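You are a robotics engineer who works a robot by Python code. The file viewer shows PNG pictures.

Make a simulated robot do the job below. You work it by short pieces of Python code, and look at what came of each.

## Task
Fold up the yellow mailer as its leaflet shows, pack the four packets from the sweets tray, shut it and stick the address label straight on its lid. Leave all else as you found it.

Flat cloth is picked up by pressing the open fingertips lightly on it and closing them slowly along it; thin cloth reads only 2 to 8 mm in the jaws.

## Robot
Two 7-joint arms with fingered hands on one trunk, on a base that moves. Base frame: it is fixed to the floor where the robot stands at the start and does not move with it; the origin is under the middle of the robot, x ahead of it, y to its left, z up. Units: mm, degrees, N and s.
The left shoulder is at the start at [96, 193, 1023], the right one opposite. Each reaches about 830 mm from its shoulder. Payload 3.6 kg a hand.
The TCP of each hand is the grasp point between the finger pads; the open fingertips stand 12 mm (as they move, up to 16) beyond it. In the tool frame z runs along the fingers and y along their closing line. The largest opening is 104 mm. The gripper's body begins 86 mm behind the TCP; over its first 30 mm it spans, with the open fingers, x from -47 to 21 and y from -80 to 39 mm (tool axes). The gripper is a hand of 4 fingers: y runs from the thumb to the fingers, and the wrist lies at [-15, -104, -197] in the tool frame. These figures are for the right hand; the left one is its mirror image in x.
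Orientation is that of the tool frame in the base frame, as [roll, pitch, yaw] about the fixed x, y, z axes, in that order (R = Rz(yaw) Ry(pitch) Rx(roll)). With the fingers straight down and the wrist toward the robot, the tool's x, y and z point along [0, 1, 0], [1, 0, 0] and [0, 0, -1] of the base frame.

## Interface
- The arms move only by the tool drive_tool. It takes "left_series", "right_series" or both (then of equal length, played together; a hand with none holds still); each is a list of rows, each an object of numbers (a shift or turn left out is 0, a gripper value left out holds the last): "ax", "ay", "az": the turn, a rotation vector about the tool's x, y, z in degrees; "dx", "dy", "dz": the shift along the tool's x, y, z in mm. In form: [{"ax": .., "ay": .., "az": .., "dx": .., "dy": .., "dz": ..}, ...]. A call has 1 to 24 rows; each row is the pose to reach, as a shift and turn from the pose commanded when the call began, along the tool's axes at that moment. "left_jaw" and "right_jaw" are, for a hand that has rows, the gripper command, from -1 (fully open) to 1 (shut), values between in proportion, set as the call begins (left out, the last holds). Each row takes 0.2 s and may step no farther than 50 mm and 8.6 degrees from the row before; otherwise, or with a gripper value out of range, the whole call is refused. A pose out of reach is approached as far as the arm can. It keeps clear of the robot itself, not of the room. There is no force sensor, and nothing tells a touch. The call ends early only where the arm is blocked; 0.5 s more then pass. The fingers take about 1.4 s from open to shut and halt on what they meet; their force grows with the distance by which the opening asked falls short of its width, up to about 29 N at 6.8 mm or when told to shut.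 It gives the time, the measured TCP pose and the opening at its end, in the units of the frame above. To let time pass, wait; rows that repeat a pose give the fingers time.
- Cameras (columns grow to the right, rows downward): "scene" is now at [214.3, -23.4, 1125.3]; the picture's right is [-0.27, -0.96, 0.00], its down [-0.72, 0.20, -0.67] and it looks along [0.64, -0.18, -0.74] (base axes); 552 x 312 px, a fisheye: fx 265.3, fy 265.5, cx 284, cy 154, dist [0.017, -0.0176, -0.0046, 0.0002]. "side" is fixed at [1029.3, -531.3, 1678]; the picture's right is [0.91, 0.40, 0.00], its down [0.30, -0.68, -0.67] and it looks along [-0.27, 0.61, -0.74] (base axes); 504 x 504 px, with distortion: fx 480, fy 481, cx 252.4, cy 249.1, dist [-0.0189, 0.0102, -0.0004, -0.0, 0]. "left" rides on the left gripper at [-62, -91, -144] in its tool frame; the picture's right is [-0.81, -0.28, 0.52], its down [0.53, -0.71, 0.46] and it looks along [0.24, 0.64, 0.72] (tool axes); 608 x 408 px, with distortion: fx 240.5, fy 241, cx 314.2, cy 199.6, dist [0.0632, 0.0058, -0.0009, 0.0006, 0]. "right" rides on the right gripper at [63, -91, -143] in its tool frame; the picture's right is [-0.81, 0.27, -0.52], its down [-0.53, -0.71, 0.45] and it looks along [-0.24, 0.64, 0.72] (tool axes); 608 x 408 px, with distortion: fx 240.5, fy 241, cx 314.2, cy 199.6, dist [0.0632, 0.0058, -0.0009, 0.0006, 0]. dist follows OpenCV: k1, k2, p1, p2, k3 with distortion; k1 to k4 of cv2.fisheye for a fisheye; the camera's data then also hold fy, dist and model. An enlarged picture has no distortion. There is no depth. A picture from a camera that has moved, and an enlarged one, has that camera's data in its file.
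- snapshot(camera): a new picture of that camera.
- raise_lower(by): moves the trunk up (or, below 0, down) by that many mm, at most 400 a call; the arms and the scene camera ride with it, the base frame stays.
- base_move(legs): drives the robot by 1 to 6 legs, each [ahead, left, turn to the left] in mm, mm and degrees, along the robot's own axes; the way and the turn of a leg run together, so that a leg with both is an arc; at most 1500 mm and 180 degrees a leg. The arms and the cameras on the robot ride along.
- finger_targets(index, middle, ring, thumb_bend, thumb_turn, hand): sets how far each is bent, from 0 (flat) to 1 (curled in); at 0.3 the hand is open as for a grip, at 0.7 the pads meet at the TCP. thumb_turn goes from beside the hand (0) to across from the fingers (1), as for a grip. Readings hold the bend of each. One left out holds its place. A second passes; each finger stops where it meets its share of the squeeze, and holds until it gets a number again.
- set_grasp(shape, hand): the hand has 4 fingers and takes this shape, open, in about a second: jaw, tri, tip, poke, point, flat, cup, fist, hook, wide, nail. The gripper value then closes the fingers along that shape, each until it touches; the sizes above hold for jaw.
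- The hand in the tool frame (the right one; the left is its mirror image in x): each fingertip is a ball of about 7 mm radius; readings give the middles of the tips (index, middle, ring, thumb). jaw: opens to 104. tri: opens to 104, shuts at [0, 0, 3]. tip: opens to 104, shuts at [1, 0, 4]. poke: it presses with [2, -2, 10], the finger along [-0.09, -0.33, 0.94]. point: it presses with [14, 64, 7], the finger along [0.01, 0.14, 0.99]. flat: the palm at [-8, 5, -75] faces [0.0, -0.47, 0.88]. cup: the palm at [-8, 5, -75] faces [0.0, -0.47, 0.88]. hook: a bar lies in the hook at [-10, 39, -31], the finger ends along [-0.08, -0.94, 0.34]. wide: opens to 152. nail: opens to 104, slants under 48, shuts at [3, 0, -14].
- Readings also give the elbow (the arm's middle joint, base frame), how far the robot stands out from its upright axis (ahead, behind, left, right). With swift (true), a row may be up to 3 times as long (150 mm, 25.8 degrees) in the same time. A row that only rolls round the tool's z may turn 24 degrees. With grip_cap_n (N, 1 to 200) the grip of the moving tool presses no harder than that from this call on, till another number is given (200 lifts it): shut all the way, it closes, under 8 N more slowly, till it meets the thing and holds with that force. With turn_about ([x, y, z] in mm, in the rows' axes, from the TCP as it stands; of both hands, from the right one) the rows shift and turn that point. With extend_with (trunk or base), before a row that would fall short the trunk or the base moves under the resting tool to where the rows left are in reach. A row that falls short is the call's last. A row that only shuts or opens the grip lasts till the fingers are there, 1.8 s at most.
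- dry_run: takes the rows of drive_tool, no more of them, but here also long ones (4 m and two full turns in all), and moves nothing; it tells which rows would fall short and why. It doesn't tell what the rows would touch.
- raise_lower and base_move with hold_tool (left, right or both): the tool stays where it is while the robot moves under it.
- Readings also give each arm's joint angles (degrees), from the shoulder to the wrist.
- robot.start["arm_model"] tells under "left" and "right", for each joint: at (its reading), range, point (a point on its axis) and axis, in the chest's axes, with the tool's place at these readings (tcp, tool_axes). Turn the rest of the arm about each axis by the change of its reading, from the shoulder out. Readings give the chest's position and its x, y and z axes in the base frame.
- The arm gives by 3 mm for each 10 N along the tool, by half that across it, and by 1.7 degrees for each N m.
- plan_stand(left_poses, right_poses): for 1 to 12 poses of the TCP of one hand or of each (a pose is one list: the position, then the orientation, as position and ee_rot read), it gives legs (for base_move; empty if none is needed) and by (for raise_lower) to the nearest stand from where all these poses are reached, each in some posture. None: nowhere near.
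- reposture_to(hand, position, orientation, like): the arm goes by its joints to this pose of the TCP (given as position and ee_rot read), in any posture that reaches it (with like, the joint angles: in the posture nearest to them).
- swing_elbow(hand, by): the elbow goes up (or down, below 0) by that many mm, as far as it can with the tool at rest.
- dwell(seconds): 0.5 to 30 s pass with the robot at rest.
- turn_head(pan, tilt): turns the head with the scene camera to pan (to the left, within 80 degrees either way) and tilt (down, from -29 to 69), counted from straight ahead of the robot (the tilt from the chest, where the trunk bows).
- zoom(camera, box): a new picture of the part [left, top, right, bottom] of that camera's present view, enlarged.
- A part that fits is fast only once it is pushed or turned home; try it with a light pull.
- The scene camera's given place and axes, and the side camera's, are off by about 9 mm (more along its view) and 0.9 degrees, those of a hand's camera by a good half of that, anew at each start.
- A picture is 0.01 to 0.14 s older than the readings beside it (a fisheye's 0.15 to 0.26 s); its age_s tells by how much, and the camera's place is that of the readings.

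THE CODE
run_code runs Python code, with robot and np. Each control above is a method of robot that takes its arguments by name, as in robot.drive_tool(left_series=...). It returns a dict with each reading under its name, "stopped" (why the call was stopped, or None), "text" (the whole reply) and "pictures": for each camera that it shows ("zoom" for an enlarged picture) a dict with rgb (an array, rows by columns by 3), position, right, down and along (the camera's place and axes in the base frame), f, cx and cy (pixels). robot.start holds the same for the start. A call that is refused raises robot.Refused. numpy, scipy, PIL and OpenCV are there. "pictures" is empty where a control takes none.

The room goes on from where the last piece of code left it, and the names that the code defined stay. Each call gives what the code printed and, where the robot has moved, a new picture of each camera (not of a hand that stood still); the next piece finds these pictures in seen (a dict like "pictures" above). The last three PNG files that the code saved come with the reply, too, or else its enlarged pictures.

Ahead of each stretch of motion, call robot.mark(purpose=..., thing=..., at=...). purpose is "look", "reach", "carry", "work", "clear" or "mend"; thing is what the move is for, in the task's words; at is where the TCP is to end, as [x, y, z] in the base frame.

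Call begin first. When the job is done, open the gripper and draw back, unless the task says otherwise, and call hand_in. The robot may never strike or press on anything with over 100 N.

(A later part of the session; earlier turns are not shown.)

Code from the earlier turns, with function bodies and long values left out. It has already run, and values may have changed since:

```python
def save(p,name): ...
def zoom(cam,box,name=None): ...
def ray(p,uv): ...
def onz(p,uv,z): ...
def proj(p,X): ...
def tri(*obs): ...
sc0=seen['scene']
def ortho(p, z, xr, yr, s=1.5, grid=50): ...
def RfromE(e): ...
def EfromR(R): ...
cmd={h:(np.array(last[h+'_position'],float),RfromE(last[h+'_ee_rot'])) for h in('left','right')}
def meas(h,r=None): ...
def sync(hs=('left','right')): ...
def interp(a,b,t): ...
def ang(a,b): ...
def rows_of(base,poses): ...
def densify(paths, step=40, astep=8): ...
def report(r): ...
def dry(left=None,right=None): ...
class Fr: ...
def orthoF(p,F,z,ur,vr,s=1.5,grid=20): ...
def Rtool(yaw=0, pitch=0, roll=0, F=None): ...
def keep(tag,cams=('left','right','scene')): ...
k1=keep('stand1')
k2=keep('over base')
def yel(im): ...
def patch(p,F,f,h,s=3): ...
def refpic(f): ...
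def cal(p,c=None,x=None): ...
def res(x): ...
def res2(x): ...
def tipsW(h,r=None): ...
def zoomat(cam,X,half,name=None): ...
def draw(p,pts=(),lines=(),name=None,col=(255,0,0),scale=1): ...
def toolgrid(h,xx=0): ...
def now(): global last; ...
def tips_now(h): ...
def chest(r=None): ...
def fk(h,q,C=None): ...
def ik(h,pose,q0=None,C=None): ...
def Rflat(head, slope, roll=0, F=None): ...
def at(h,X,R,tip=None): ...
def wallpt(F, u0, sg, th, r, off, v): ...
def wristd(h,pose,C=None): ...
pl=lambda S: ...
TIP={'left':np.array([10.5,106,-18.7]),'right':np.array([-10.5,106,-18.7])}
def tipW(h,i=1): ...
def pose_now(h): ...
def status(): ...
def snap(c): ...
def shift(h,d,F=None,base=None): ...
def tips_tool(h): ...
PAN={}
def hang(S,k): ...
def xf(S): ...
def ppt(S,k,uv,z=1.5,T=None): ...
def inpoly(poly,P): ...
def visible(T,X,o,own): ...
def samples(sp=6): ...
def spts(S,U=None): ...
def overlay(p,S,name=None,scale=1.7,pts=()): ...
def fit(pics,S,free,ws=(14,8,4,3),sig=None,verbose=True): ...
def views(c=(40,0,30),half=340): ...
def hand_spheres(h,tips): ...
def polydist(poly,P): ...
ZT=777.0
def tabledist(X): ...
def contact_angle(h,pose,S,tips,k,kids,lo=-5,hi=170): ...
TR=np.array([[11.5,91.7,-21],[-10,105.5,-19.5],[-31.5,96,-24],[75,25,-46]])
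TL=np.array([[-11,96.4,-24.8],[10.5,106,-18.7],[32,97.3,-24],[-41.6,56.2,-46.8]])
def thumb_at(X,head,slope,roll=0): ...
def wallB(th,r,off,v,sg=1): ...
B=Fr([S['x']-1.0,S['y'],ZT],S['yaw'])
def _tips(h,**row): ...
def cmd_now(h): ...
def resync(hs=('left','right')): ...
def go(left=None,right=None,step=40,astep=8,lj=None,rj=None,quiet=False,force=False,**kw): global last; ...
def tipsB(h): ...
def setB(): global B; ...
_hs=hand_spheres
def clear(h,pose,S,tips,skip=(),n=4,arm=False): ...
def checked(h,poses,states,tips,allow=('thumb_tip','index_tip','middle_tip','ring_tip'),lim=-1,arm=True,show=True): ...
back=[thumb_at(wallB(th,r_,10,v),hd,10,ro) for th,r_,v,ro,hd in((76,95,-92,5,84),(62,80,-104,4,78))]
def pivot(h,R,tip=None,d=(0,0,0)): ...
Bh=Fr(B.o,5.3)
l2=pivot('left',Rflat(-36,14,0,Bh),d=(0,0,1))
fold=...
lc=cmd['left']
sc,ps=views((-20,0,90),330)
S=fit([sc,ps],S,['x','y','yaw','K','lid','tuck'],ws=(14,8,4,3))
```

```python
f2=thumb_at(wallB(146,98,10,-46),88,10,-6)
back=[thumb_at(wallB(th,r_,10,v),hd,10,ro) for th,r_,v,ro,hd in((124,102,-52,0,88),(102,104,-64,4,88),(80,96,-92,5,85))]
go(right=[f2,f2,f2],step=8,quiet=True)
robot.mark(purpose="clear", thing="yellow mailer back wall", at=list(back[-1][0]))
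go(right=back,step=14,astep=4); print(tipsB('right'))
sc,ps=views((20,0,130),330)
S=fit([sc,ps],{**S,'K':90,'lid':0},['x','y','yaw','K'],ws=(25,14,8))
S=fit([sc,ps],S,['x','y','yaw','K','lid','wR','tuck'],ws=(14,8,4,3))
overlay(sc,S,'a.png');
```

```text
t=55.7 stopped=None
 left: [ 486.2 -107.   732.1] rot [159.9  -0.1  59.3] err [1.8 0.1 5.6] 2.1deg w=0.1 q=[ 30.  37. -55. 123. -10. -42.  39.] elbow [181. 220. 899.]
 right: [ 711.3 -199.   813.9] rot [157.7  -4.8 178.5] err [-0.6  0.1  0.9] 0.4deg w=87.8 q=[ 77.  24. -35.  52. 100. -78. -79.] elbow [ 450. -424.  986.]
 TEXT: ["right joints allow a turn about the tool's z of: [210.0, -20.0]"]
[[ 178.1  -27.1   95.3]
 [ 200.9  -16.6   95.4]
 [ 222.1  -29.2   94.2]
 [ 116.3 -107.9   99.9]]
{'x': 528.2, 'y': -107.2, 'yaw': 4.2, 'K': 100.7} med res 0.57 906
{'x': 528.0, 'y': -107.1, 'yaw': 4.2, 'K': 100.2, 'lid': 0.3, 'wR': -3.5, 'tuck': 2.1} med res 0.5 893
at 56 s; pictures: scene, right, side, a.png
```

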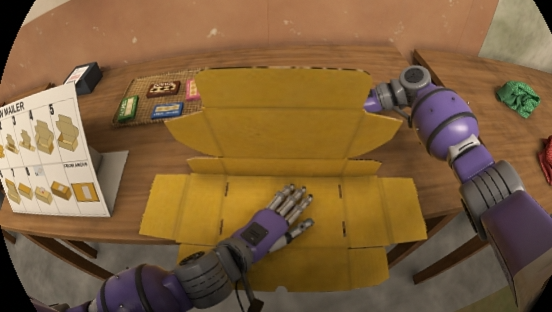

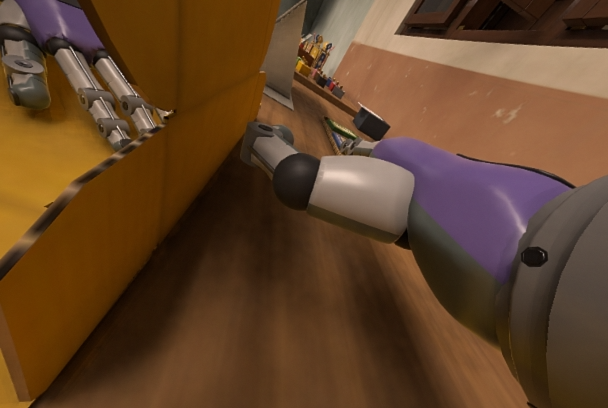

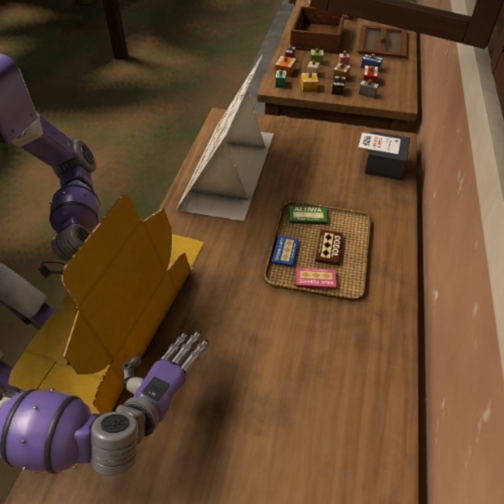

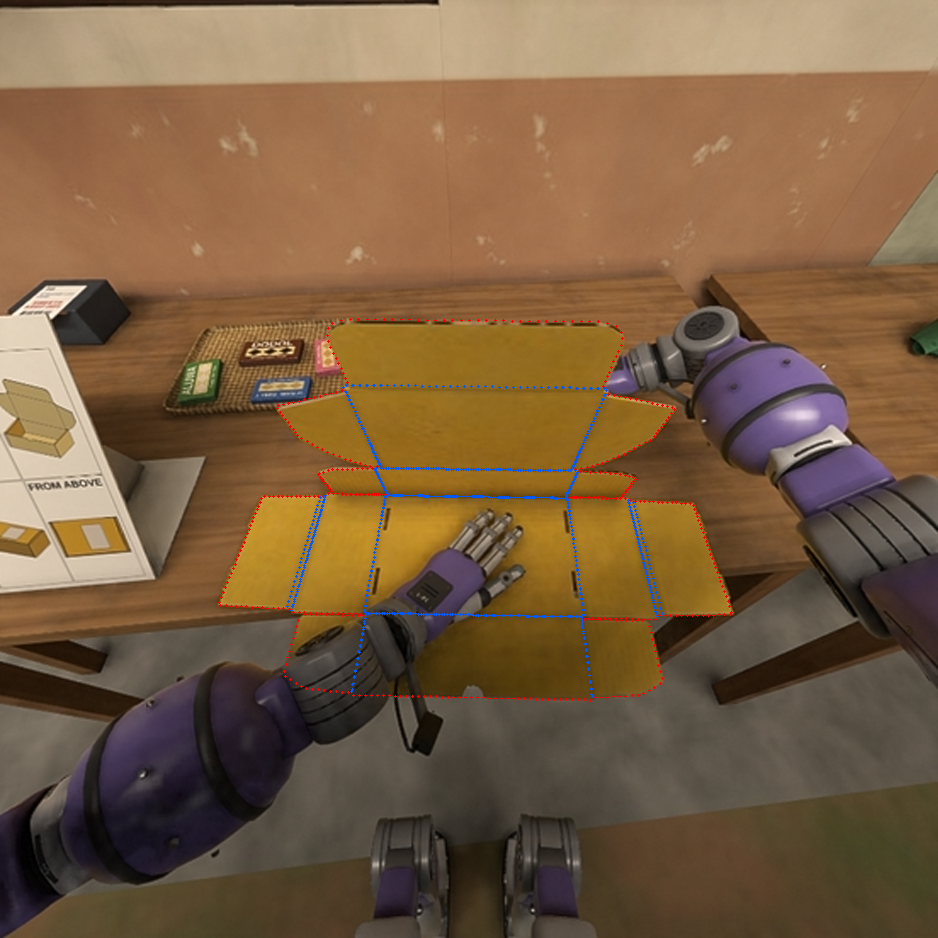

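```python
za=zoomat('scene',[540,330,900],230,'a.png'); zb=zoomat('side',[540,400,900],280,'b.png')
```

```text
at 56 s; pictures: a.png, b.png
```

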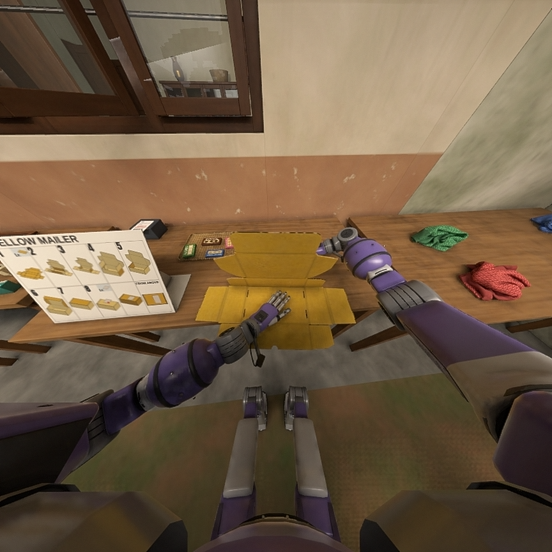

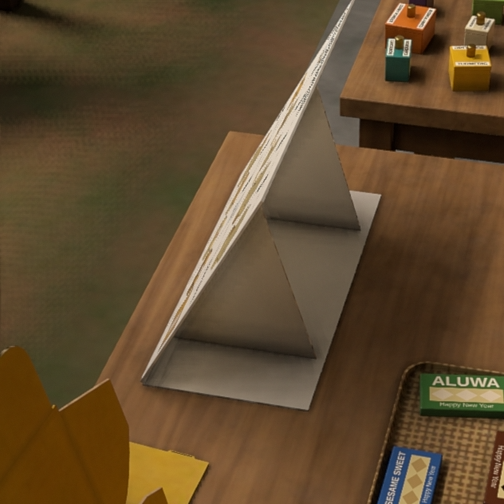

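```python
k2s=cal(k2['scene'],'scene'); k1s=cal(k1['scene'],'scene'); k1l=cal(k1['left'],'left')
LTR,e=tri((za,(141,230)),(k2s,(348,126)),(k1l,(108,112)),(cal(sc0,'scene'),(75,14))); print(LTR,e,proj(zb,LTR))
LBR=onz(zb,(142,382),ZT); LFR=onz(zb,(308,409),ZT); LFL=onz(zb,(381,194),ZT); print(LBR,LFR,LFL)
ld=(LFL-LFR)/np.linalg.norm(LFL-LFR); LL=np.linalg.norm(LFL-LFR)
LP=np.array([LBR+(LTR-LBR)*s+ld*t for s in np.linspace(0,1,25) for t in np.linspace(0,LL,35)])
def armsph(h,pose,q0=None):
    q,e=ik(h,pose,q0); pts=fk(h,q)[2]; w,el,sh=pts[5],pts[3],pts[1]; d=(el-w)/np.linalg.norm(el-w)
    return np.array([w+d*s for s in(75,110,145,200,260)]+[el+(sh-el)*s for s in(0,.3,.6)]),np.array([55,66,60,45,50,58,55,60.])
def clear(h,pose,S,tips,skip=(),n=4,arm=False):
    N,C,r=_hs(h,tips); X=C@pose[1].T+pose[0]; T=xf(S); res=[]
    if arm:
        Xa,ra=armsph(h,pose); X=np.vstack([X,Xa]); r=np.r_[r,ra]; N=np.r_[N,['forearm']*5,['upper']*3]
    for k in list(PAN)+['table','leaflet']:
        if k in skip: continue
        d=(tabledist(X) if k=='table' else np.linalg.norm(X[:,None]-LP[None],axis=2).min(1) if k=='leaflet' else polydist(PAN[k][3],(X-T[k][1])@T[k][0]))-r
        j=d.argmin(); res.append((round(float(d[j]),1),k,str(N[j])))
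    return sorted(res)[:n]
def between(pl,pr,tl,tr):
    N1,C1,r1=_hs('left',tl);N2,C2,r2=_hs('right',tr); d=np.linalg.norm((C1@pl[1].T+pl[0])[:,None]-(C2@pr[1].T+pr[0])[None],axis=2)-r1[:,None]-r2[None]
    i,j=np.unravel_index(d.argmin(),d.shape); return round(float(d.min()),1),str(N1[i]),str(N2[j])
setB(); S.update(lid=0,tuck=1)
for u,hd,sl,ro in((28,-85,20,0),(30,-88,20,0),(28,-88,24,0),(26,-88,18,0)):
    H3=at('left',B.w([u,-15,10]),Rflat(hd,sl,ro,B)); print(u,hd,sl,clear('left',H3,{**S,'F':132},TL,arm=True,n=8,skip=('base','table','sL','pL','iL')),wristd('left',H3))
```

```text
[ 599.9  300.5 1043.6] [2.6, 4.0, 1.7, 4.1] [257.5 202.4]
[453.8 279.4 777. ] [642.9 315.  777. ] [563.8 730.  777. ]
28 -85 20 [(3.8, 'wL', 'wrist'), (4.8, 'F', 'thumb'), (5.0, 'eFL', 'thumb'), (18.5, 'eKL', 'flange'), (19.4, 'K', 'palm'), (22.9, 'lid', 'palm'), (92.3, 'leaflet', 'forearm'), (103.0, 'sR', 'middle_tip')] (array([522.5, 120.1, 917.7]), np.float64(433.3593199430657))
30 -88 20 [(-1.7, 'wL', 'wrist'), (7.4, 'eKL', 'flange'), (11.6, 'K', 'palm'), (12.2, 'F', 'thumb'), (13.5, 'eFL', 'thumb'), (15.6, 'lid', 'palm'), (85.5, 'leaflet', 'forearm'), (103.0, 'sR', 'middle_tip')] (array([537.1, 121.7, 917.7]), np.float64(445.5441103395146))
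28 -88 24 [(-12.8, 'wL', 'wrist'), (5.8, 'F', 'thumb'), (9.7, 'eFL', 'thumb'), (11.3, 'K', 'palm'), (11.3, 'eKL', 'flange'), (12.5, 'lid', 'palm'), (93.1, 'leaflet', 'forearm'), (93.3, 'tuck', 'wrist')] (array([536.2, 111.9, 934.3]), np.float64(434.41933825828653))
26 -88 18 [(6.2, 'wL', 'wrist'), (10.7, 'eKL', 'flange'), (12.0, 'F', 'thumb'), (12.2, 'eFL', 'thumb'), (16.4, 'K', 'palm'), (21.7, 'lid', 'palm'), (86.1, 'leaflet', 'forearm'), (103.0, 'sR', 'middle_tip')] (array([532.6, 125.8, 909.2]), np.float64(447.31277639411593))
at 56 s; pictures: none, as the robot has not moved
```

```python
for u,v,hd,sl,ro in((26,-15,-86,19,8),(24,-15,-86,19,8),(26,0,-85,20,8),(26,-30,-86,17,4),(27,-15,-85,19,0)):
    H3=at('left',B.w([u,v,10]),Rflat(hd,sl,ro,B)); print(u,v,hd,sl,ro,B.l(TL@H3[1].T+H3[0])[:,2],clear('left',H3,{**S,'F':132},TL,arm=True,n=8,skip=('table','pL','iL')))
TRf=TL*[-1,1,1]
def mid_at(h,X,head,slope,roll=0): return at(h,B.w(X),Rflat(head,slope,roll,B))
q=None
for th in(-12,0,20,45,70,90,110,132):
    p_=mid_at('right',wallB(th,64,9,-22,-1),25,8 if th<90 else 8+(th-90)/5); q,e=ik('right',p_,q)
    print(th,clear('right',p_,{**S,'F':max(th,0)},TRf,arm=False),round(wristd('right',p_)[1]),np.round(q),round(e,1))
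```

```text
26 -15 -86 19 8 [11.  10.  16.  19.3] [(-0.5, 'base', 'middle_tip'), (6.6, 'wL', 'wrist'), (9.8, 'eFL', 'thumb'), (10.0, 'F', 'thumb'), (18.6, 'eKL', 'flange'), (20.4, 'K', 'palm'), (23.6, 'lid', 'palm'), (28.3, 'sL', 'thumb')]
24 -15 -86 19 8 [11.  10.  16.  19.3] [(-0.5, 'base', 'middle_tip'), (7.7, 'wL', 'wrist'), (8.1, 'eFL', 'thumb'), (8.5, 'F', 'thumb'), (20.6, 'eKL', 'flange'), (22.4, 'K', 'palm'), (25.3, 'lid', 'palm'), (28.3, 'sL', 'thumb')]
26 0 -85 20 8 [11.2 10.  16.2 20.3] [(-0.5, 'base', 'middle_tip'), (6.5, 'eFL', 'thumb'), (7.9, 'F', 'thumb'), (18.4, 'wL', 'wrist'), (21.7, 'K', 'palm'), (21.8, 'eKL', 'flange'), (25.9, 'lid', 'palm'), (26.9, 'sL', 'thumb')]
26 -30 -86 17 4 [12.  10.  14.3 20.8] [(-0.5, 'base', 'middle_tip'), (1.6, 'wL', 'wrist'), (10.8, 'F', 'palm'), (11.2, 'eFL', 'thumb'), (17.7, 'eKL', 'flange'), (20.9, 'K', 'palm'), (24.8, 'lid', 'palm'), (28.7, 'sL', 'thumb')]
27 -15 -85 19 0 [13.8 10.  13.2 26.2] [(-0.5, 'base', 'middle_tip'), (5.6, 'F', 'thumb'), (5.6, 'eFL', 'thumb'), (7.5, 'wL', 'wrist'), (19.6, 'eKL', 'flange'), (20.7, 'K', 'palm'), (25.1, 'lid', 'palm'), (32.4, 'sL', 'thumb')]
-12 [(5.5, 'F', 'ring'), (53.6, 'eFR', 'ring'), (55.3, 'base', 'ring_tip'), (84.9, 'table', 'middle_tip')] 337 [ -29.   20.  -28.  123.   99.   13. -107.] 0.1
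0 [(-4.9, 'F', 'ring'), (54.0, 'eFR', 'ring'), (55.5, 'base', 'ring_tip'), (88.1, 'table', 'middle_tip')] 324 [ -30.   22.  -29.  126.  102.   15. -110.] 0.0
20 [(-1.2, 'F', 'ring_tip'), (55.6, 'base', 'middle_tip'), (55.8, 'eFR', 'ring'), (88.5, 'table', 'middle_tip')] 302 [ -30.   25.  -32.  131.  108.   20. -116.] 0.0
45 [(-0.9, 'F', 'ring_tip'), (55.6, 'base', 'middle_tip'), (59.2, 'eFR', 'ring'), (85.1, 'table', 'middle_tip')] 276 [ -27.   30.  -35.  137.  117.   26. -124.] 0.0
70 [(-0.4, 'F', 'ring_tip'), (55.6, 'base', 'middle_tip'), (63.3, 'eFR', 'ring'), (77.8, 'table', 'middle_tip')] 257 [ -22.   32.  -38.  141.  126.   33. -130.] 0.0
90 [(-0.0, 'F', 'middle_tip'), (55.6, 'base', 'middle_tip'), (64.9, 'eFR', 'ring'), (69.6, 'table', 'middle_tip')] 250 [ -16.   34.  -39.  142.  133.   37. -134.] 0.0
110 [(-0.0, 'F', 'middle_tip'), (54.2, 'base', 'middle_tip'), (59.8, 'table', 'middle_tip'), (65.6, 'eFR', 'ring')] 236 [ -10.   33.  -40.  144.  144.   45. -142.] 4.6
132 [(-0.0, 'F', 'middle_tip'), (44.6, 'base', 'middle_tip'), (47.6, 'table', 'middle_tip'), (65.6, 'eFR', 'ring')] 235 [  -3.   31.  -39.  144.  156.   53. -149.] 6.6
at 56 s; pictures: none, as the robot has not moved
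```

```python
robot.mark(purpose="reach", thing="yellow mailer front wall", at=list(B.w([-145,-22,-20])))
r=robot.set_grasp(shape='flat',hand='right'); last=r
RH3=Rflat(-86,19,8,B)
Lw=[pivot('left',cmd['left'][1],d=(-6,0,24)),at('left',B.w([20,-22,26]),Rflat(-58,17,3,B)),at('left',B.w([25,-10,24]),Rflat(-78,19,7,B)),at('left',B.w([26,-8,16]),RH3),at('left',B.w([26,-8,-1]),RH3),at('left',B.w([26,-8,-1]),RH3)]
Rw=[mid_at('right',[185,-160,95],82,10,3),mid_at('right',[130,-265,90],70,10),mid_at('right',[-60,-275,70],55,8),mid_at('right',[-195,-215,25],45,6),mid_at('right',[-195,-110,-28],42,5),mid_at('right',[-146,-25,-24],40,5)]
D=densify({'left':Lw,'right':Rw},45,8)
for h,t in(('left',TL),('right',TRf)):
    print(h,[ (clear(h,p_,S,t,n=1,skip=('base','table') if h=='left' else ())[0],round(wristd(h,p_)[1])) for p_ in D[h]])
print([clear('left',p_,S,TL,n=1,arm=True,skip=('base','table'))[0] for p_ in Lw]); print([clear('right',p_,S,TRf,n=1,arm=True)[0] for p_ in Rw])
dry(left=D['left'][:24],right=D['right'][:24]);
```

```text
left [((13.3, 'F', 'thumb'), 335), ((18.7, 'F', 'thumb'), 330), ((24.3, 'F', 'thumb'), 324), ((28.6, 'K', 'ring_tip'), 318), ((28.2, 'K', 'ring_tip'), 319), ((29.0, 'K', 'ring_tip'), 322), ((30.6, 'K', 'ring_tip'), 328), ((33.3, 'K', 'ring_tip'), 336), ((30.4, 'K', 'ring_tip'), 347), ((27.9, 'K', 'ring_tip'), 359), ((25.8, 'K', 'ring_tip'), 371), ((24.1, 'K', 'ring_tip'), 384), ((22.7, 'K', 'ring_tip'), 397), ((22.3, 'K', 'ring_tip'), 406), ((19.7, 'wL', 'wrist'), 414), ((15.1, 'wL', 'wrist'), 422), ((11.3, 'wL', 'wrist'), 430), ((12.3, 'wL', 'wrist'), 434), ((13.9, 'wL', 'wrist'), 437), ((16.0, 'sL', 'thumb'), 440), ((16.0, 'sL', 'thumb'), 440), ((16.0, 'sL', 'thumb'), 440), ((16.0, 'sL', 'thumb'), 440)]
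right [((65.7, 'lid', 'thumb_tip'), 566), ((59.7, 'wR', 'thumb_tip'), 567), ((57.8, 'wR', 'thumb_tip'), 570), ((58.5, 'eKR', 'thumb_tip'), 576), ((53.0, 'eKR', 'thumb_tip'), 563), ((59.3, 'eKR', 'thumb_tip'), 551), ((62.9, 'eKR', 'index_tip'), 542), ((72.9, 'eKR', 'index_tip'), 535), ((63.4, 'eKR', 'index_tip'), 501), ((63.3, 'eKR', 'middle_tip'), 469), ((67.5, 'iR', 'middle_tip'), 441), ((63.5, 'iR', 'middle_tip'), 418), ((59.5, 'iR', 'middle_tip'), 399), ((49.8, 'iR', 'ring_tip'), 380), ((53.2, 'iR', 'ring_tip'), 367), ((39.2, 'eFR', 'middle_tip'), 360), ((46.2, 'eFR', 'middle_tip'), 360), ((27.4, 'eFR', 'middle_tip'), 356), ((20.8, 'eFR', 'ring_tip'), 358), ((29.1, 'F', 'ring_tip'), 365), ((19.3, 'F', 'ring_tip'), 355), ((14.3, 'F', 'ring'), 349), ((9.5, 'F', 'ring'), 345)]
[(28.6, 'K', 'ring_tip'), (33.3, 'K', 'ring_tip'), (22.7, 'K', 'ring_tip'), (11.3, 'wL', 'wrist'), (16.0, 'sL', 'thumb'), (16.0, 'sL', 'thumb')]
[(58.5, 'eKR', 'thumb_tip'), (72.9, 'eKR', 'index_tip'), (59.5, 'iR', 'middle_tip'), (46.2, 'eFR', 'middle_tip'), (29.1, 'F', 'ring_tip'), (9.5, 'F', 'ring')]
every row is in reach
left fingertips at the last pose, as now bent (base frame): [[531.0, -106.0, 778.0], [555.0, -114.0, 777.0], [575.0, -103.0, 783.0], [496.0, -64.0, 785.0]]
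right fingertips at the last pose, as now bent (base frame): [[360.0, -136.0, 749.0], [384.0, -143.0, 753.0], [392.0, -165.0, 753.0], [307.0, -146.0, 754.0]]
at 57 s; pictures: scene, right, side
```

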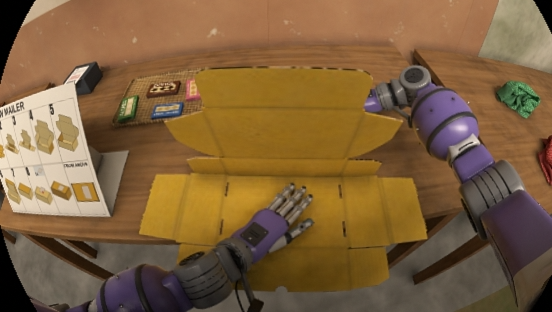

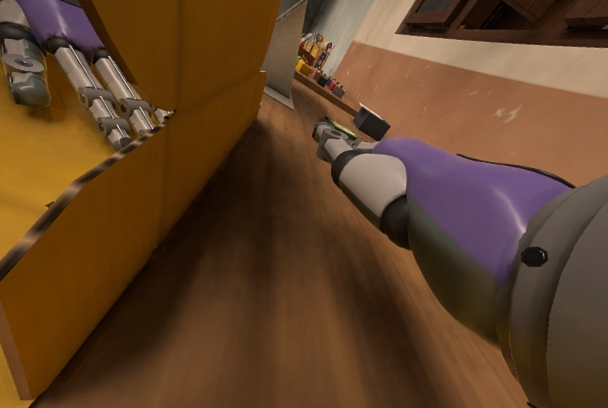

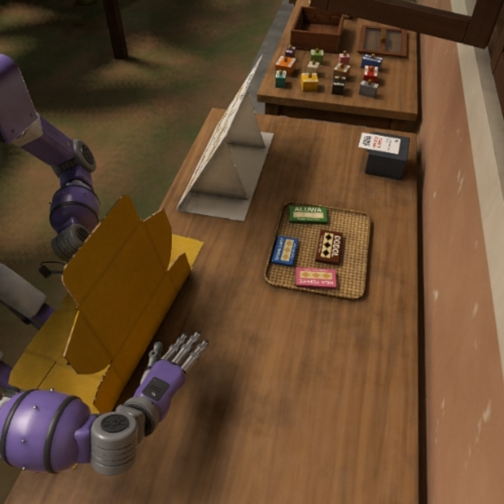

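```python
Lw[2]=at('left',B.w([24,-5,21]),Rflat(-76,19,7,B)); Lw[3]=at('left',B.w([26,-5,15]),RH3); Lw[4]=Lw[5]=at('left',B.w([26,-5,-1]),RH3)
go(left=Lw,right=Rw,step=45); status(); print(tipsB('left'),tipsB('right'))
sc,ps=views((0,0,100),330)
S=fit([sc,ps],S,['x','y','yaw','K','lid','F'],ws=(14,8,4,3))
overlay(sc,S,'a.png');
```

```text
t=61.7 stopped=None
 left: [540.5 -13.1 737.9] rot [165.6  -7.6   6.1] err [ 0.8 -1.2  4.7] 1.6deg w=0.1 q=[ 83.  53. -91.  97. 120. -30. -84.] elbow [ 320.  296. 1039.]
 right: [ 314.5 -193.2  688.1] rot [153.1  -0.1 134.1] err [-0.8  2.1 -0.1] 0.2deg w=0.2 q=[ -29.   15.  -11.  121.   90.  -17. -100.] elbow [ -22. -433.  977.]
 TEXT: ["left joints allow a turn about the tool's z of: [210.0, -20.0]", "right joints allow a turn about the tool's z of: [10.0, -250.0]"]
left pos [541.6 -11.3 736.9] err [2.  0.6 3.6] rot err [-1.6 -0.3  0.3] tip err [2.2 1.9 6.5]
right pos [ 313.8 -192.7  688.2] err [-1.6  2.5 -0. ] rot err [ 0.1  0.4 -0. ] tip err [-1.1  2.3 -0.4]
[[  4.6   5.6  10.2]
 [ 27.9  -5.   10.6]
 [ 49.8   6.6  12.3]
 [-26.4  50.   13.8]] [[-169.6  -14.1  -27.2]
 [-147.2  -22.8  -24.4]
 [-140.8  -45.3  -24.5]
 [-223.2  -21.1  -20.8]]
{'x': 525.2, 'y': -106.6, 'yaw': 3.9, 'K': 99.2, 'lid': 0.3, 'F': 1.1} med res 0.48 912
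at 62 s; pictures: scene, right, left, side, a.png
```

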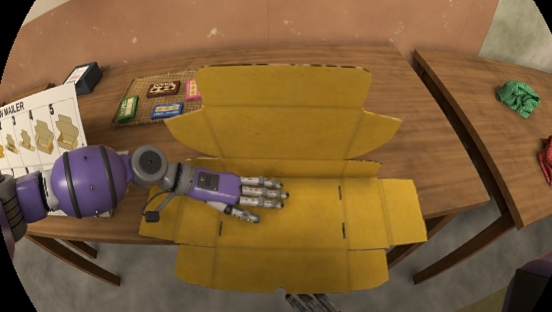

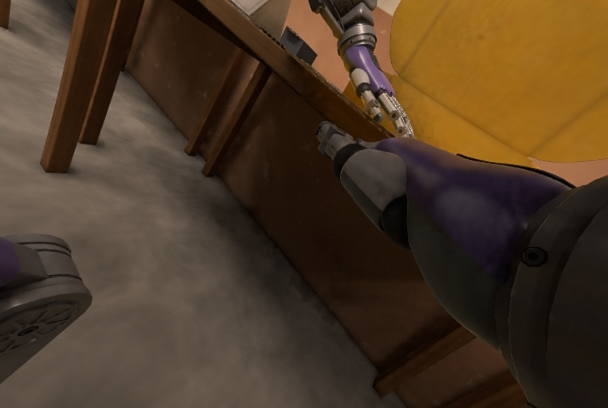

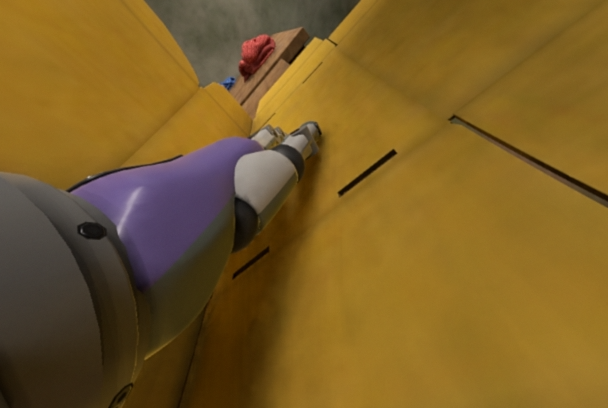

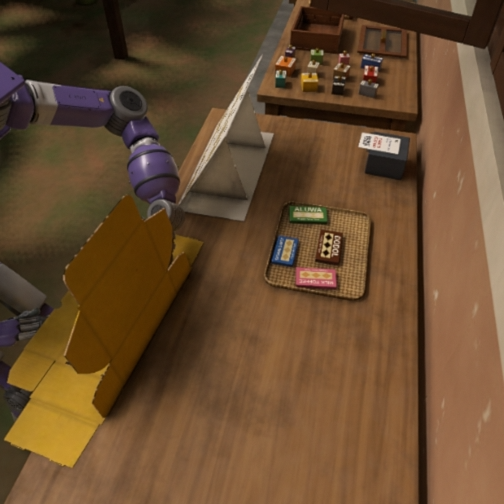

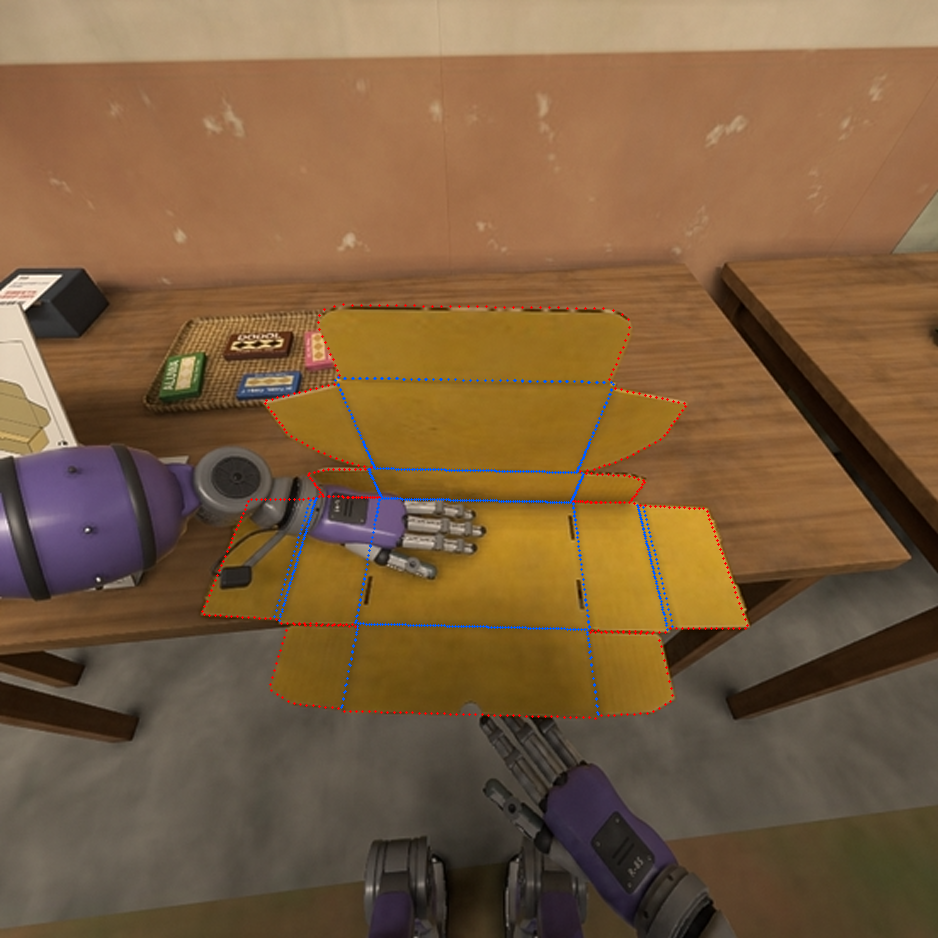

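```python
setB(); S.update(F=0)
def pushpose(h,St,k,uv,R,tips,ref=1,side=-1,gap=0):
    # put fingertip ref at panel point uv on the given side (-1 outer face), then back off along the normal till nothing penetrates the panel
    T=xf({**S,**St}); Rk,tk=T[k]; n=Rk[:,2]*side; X=Rk@np.r_[uv,1.5]+tk+n*9
    P=X-R@tips[ref]; N,C,r=_hs(h,tips)
    for it in range(60):
        Y=(C@R.T+P-tk)@Rk; d=polydist(PAN[k][3],Y); behind=((Y[:,2]-1.5)*side<0)&inpoly(PAN[k][3],Y); d=np.where(behind,-d-3,d)-r
        if d.min()>-0.2: break
        P=P+n*max(0.5,-d.min()*0.7)
    return (P+n*gap,R)
Fw=[]; ths=(0,15,30,45,60,75,90,105,120,133)
for th in ths:
    R=Rflat(40+th/15,5,0,B); p_=pushpose('right',dict(F=th),'F',(-81.3-62,6),R,TRf); Fw.append(p_)
    print(th,B.l(p_[0]+R@TRf[1]),clear('right',p_,{**S,'F':th},TRf,n=2),round(wristd('right',p_)[1]),between(pose_now('left'),p_,TL,TRf))
print(clear('left',pose_now('left'),{**S,'F':133},TL,n=6))
robot.mark(purpose="work", thing="yellow mailer front wall", at=list(Fw[-1][0]))
l3=shift('left',[0,0,-3],B)
go(left=[l3]*7,right=Fw[:7],step=14); status()
sc,ps=views((0,0,100),330)
S=fit([sc,ps],{**S,'F':88},['x','y','yaw','F'],ws=(14,8,4,3))
overlay(sc,S,'a.png');
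```

```text
0 [-143.3    6.   -15. ] [(0.1, 'F', 'ring'), (49.1, 'base', 'ring_tip')] 340 (113.5, 'thumb_tip', 'middle_tip')
15 [-144.2    6.     6.2] [(0.3, 'F', 'ring_tip'), (47.7, 'base', 'ring_tip')] 319 (111.4, 'thumb_tip', 'middle_tip')
30 [-141.6    6.    21.1] [(0.1, 'F', 'ring_tip'), (48.2, 'base', 'ring_tip')] 303 (109.0, 'thumb_tip', 'middle_tip')
45 [-135.5    6.    35. ] [(-0.0, 'F', 'ring_tip'), (49.1, 'base', 'ring_tip')] 289 (105.1, 'thumb_tip', 'middle_tip')
60 [-126.     6.    47.3] [(-0.1, 'F', 'ring_tip'), (50.5, 'base', 'ring_tip')] 277 (99.5, 'thumb_tip', 'middle_tip')
75 [-114.     6.    56.9] [(0.3, 'F', 'ring_tip'), (52.4, 'base', 'ring_tip')] 269 (92.6, 'thumb_tip', 'middle_tip')
90 [-99.    6.   63.5] [(0.3, 'F', 'ring_tip'), (54.5, 'base', 'ring_tip')] 265 (83.7, 'thumb_tip', 'middle_tip')
105 [-82.2   6.   65.9] [(0.3, 'F', 'ring_tip'), (55.4, 'base', 'middle_tip')] 267 (73.4, 'thumb_tip', 'middle_tip')
120 [-64.5   6.   63.4] [(-0.2, 'F', 'ring_tip'), (52.9, 'base', 'middle_tip')] 275 (61.4, 'thumb_tip', 'middle_tip')
133 [-50.2   6.   57.3] [(-0.1, 'F', 'ring_tip'), (46.8, 'base', 'middle_tip')] 287 (51.0, 'thumb_tip', 'middle_tip')
[(-5.0, 'base', 'middle_tip'), (-2.0, 'table', 'middle_tip'), (14.9, 'eFL', 'palm'), (15.6, 'F', 'palm'), (17.8, 'sL', 'thumb'), (18.2, 'eKL', 'flange')]
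t=65.2 stopped=None
 left: [541.8 -14.  738.7] rot [164.4  -7.5   6.3] err [ 2.1 -2.1  8.5] 2.8deg w=0.1 q=[ 82.  53. -90.  97. 122. -31. -86.] elbow [ 319.  297. 1034.]
 right: [ 360.8 -166.   774.8] rot [153.    0.2 139.9] err [-1.8  0.3 -0.9] 0.2deg w=0.2 q=[-25.  12.  -9. 140.  50. -36. -58.] elbow [ -12. -415.  954.]
 TEXT: ["left joints allow a turn about the tool's z of: [210.0, -70.0]", "right joints allow a turn about the tool's z of: [0.0, -260.0]"]
left pos [541.7 -11.1 738. ] err [2.  0.7 7.8] rot err [-2.9 -0.3  0.6] tip err [ 2.8  3.2 12.7]
right pos [ 360.1 -166.6  775.3] err [-2.5 -0.4 -0.4] rot err [ 0.  -0.1  0.2] tip err [-2.8 -0.1 -0.3]
{'x': 527.6, 'y': -106.2, 'yaw': 3.9, 'F': 88.2} med res 0.56 970
at 65 s; pictures: scene, right, side, a.png
```

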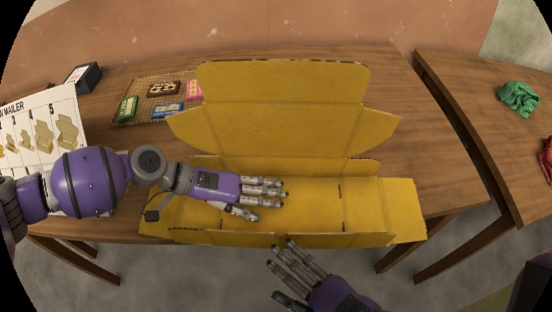

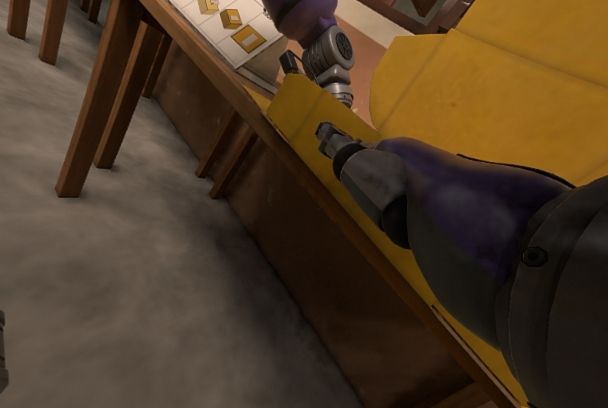

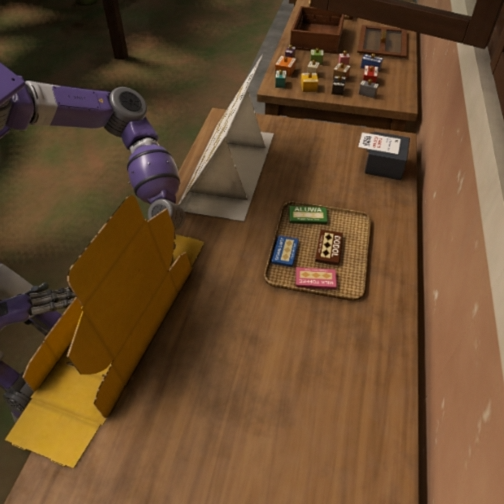

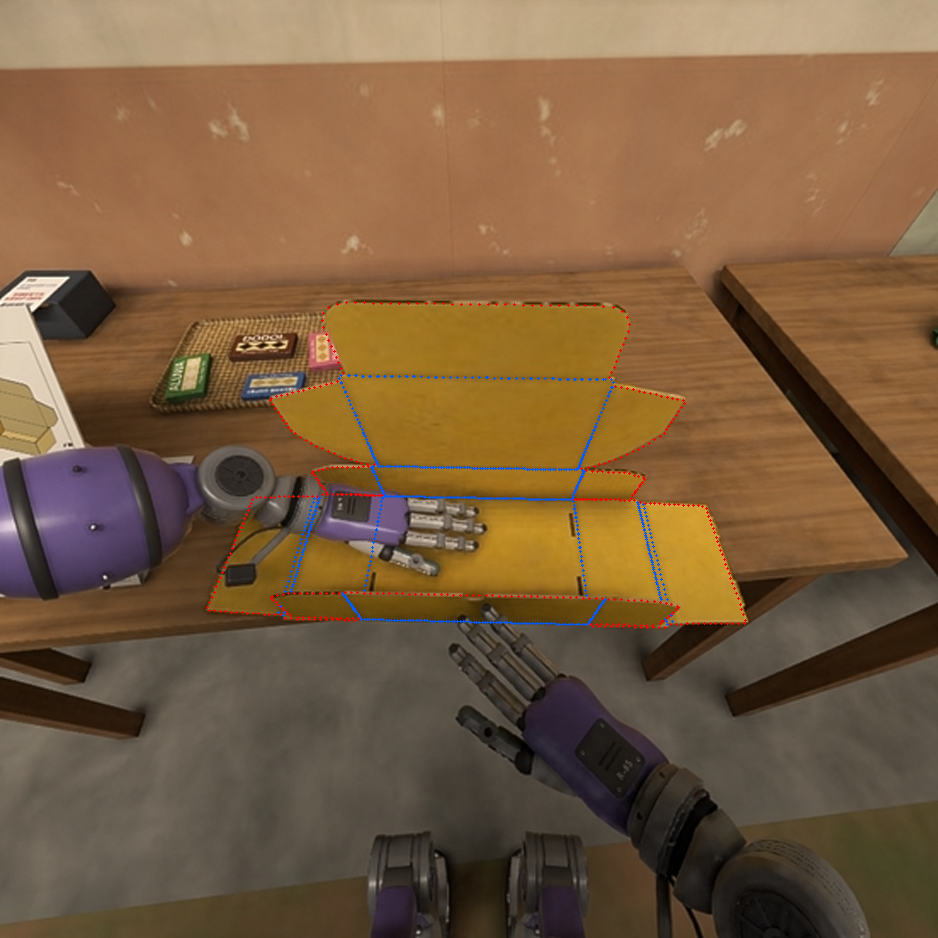

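```python
setB()
Fw=[pushpose('right',dict(F=th),'F',(-81.3-62,4),Rflat(40+th/15,5,0,B),TRf) for th in(105,120,134)]
go(right=Fw,step=12); status()
sc,ps=views((0,0,60),260); pr=snap('right')
S=fit([sc,ps],{**S,'F':131},['x','y','yaw','F'],ws=(14,8,4,3))
overlay(sc,S,'a.png');overlay(ps,S,'b.png');
```

```text
t=67.0 stopped=None
 left: [541.9 -14.4 739. ] rot [164.4  -7.5   6.5] err [ 2.2 -2.5  8.8] 2.8deg w=96.0 q=[ 82.  53. -90.  97. 122. -30. -86.] elbow [ 319.  297. 1034.]
 right: [ 417.6 -167.2  771.7] rot [152.7   0.6 143.3] err [-0.4  0.6  2.8] 0.8deg w=0.2 q=[-11.  14.  -7. 135.  51. -44. -52.] elbow [  44. -417.  908.]
 TEXT: ["right joints allow a turn about the tool's z of: [10.0, -280.0]"]
left pos [542.4 -12.9 738.4] err [ 2.8 -1.   8.1] rot err [-2.9 -0.3  0.7] tip err [ 3.6  1.4 13.1]
right pos [ 416.4 -168.   771.9] err [-1.6 -0.2  2.9] rot err [ 0.1 -0.5  0.5] tip err [-2.7  0.2  3.5]
{'x': 527.7, 'y': -106.9, 'yaw': 4.1, 'F': 125.6} med res 0.56 870
at 67 s; pictures: scene, right, left, side, a.png, b.png
```

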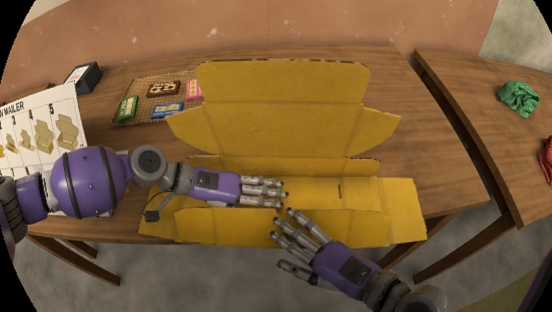

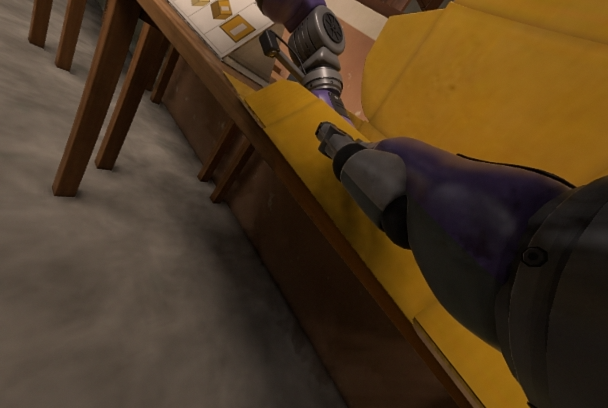

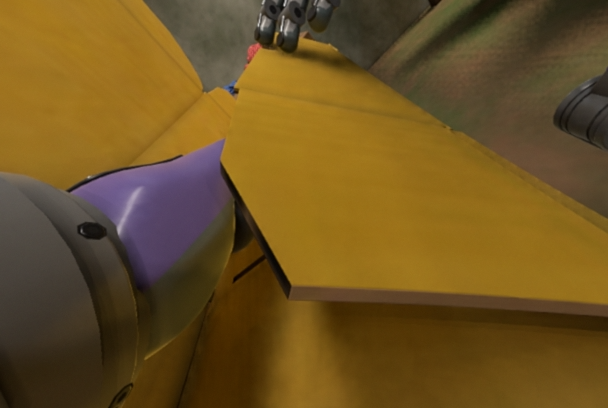

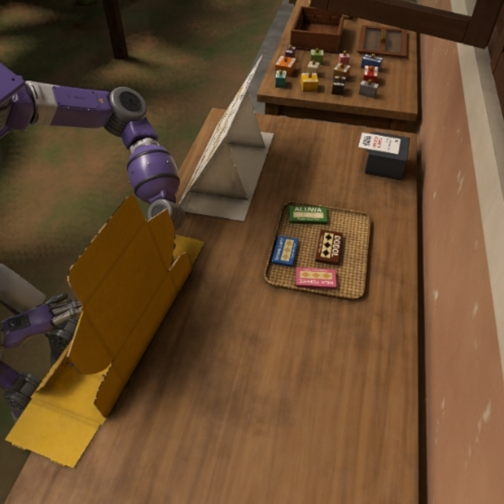

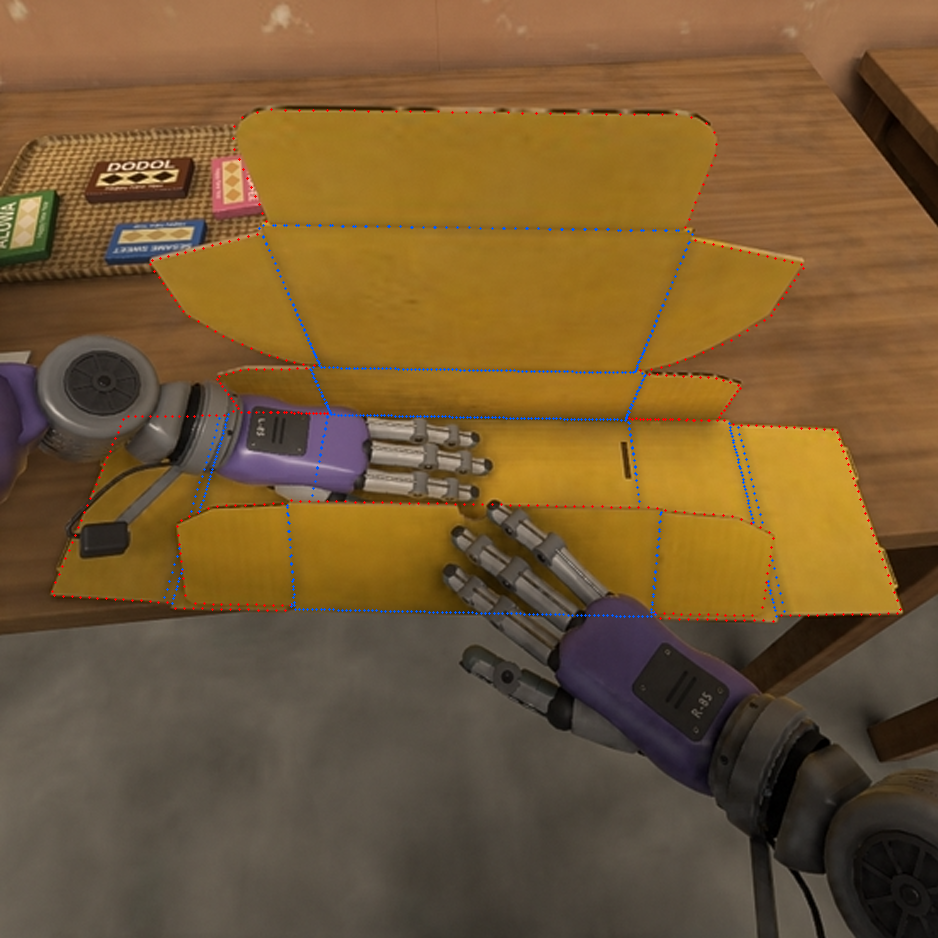

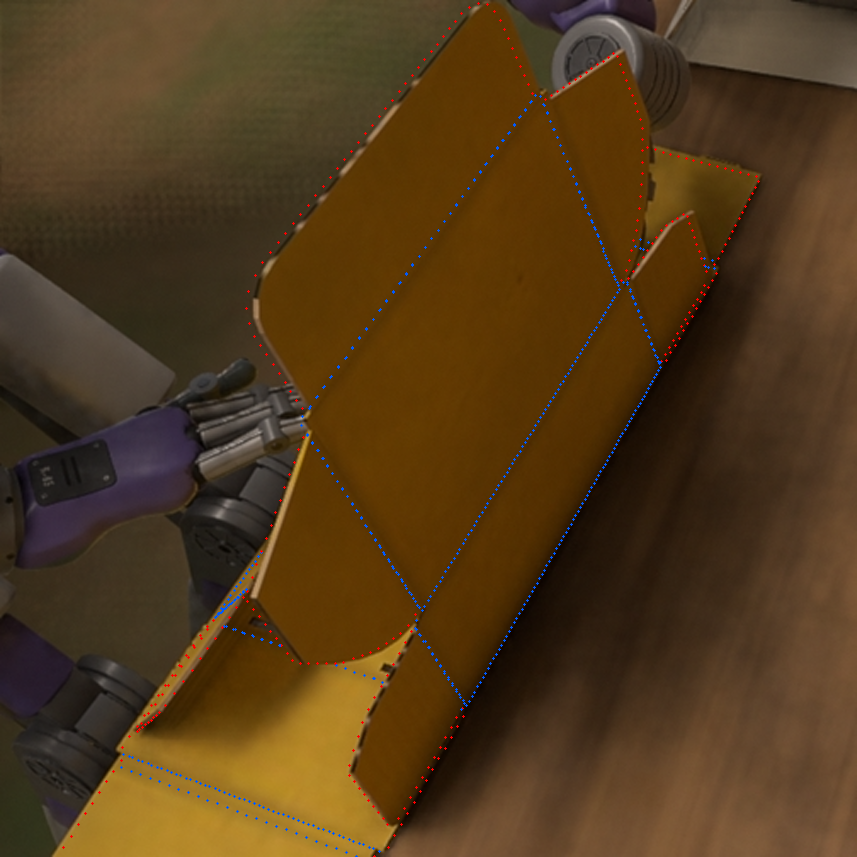

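```python
Rr=Rflat(49,5,0,B)
f2=pushpose('right',dict(F=142),'F',(-81.3-59,4),Rr,TRf)
go(right=[f2,f2],step=6,quiet=True)
sc,ps=views((0,0,60),260); S=fit([sc,ps],{**S,'F':131},['x','y','yaw','F','K'],ws=(8,4,3))
back=[pushpose('right',dict(F=th),'F',(-81.3-58,v),Rflat(hd,5,0,B),TRf) for th,v,hd in((120,0,49),(98,-10,49),(76,-50,49))]
robot.mark(purpose="clear", thing="yellow mailer front wall", at=list(back[-1][0]))
go(right=back,step=18)
sc,ps=views((0,0,60),260); S=fit([sc,ps],{**S,'F':90},['x','y','yaw','F','K'],ws=(14,8,4,3))
overlay(sc,S,'a.png');overlay(ps,S,'b.png');
```

```text
{'x': 527.0, 'y': -106.3, 'yaw': 4.0, 'F': 133.7, 'K': 98.1} med res 0.53 907
t=70.2 stopped=None
 left: [541.9 -14.1 738.7] rot [164.3  -7.4   6.5] err [ 2.2 -2.2  8.5] 2.9deg w=0.0 q=[ 82.  53. -90.  97. 122. -31. -86.] elbow [ 319.  297. 1034.]
 right: [ 356.4 -227.   763.6] rot [153.1   0.  143. ] err [-0.7 -0.6 -1.9] 0.1deg w=0.2 q=[-28.  27.  -1. 136.  73. -29. -68.] elbow [  10. -497.  984.]
 TEXT: ["right joints allow a turn about the tool's z of: [30.0, -210.0]"]
{'x': 526.9, 'y': -106.2, 'yaw': 4.0, 'F': 91.2, 'K': 98.1} med res 0.52 912
at 70 s; pictures: scene, right, left, side, a.png, b.png
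```

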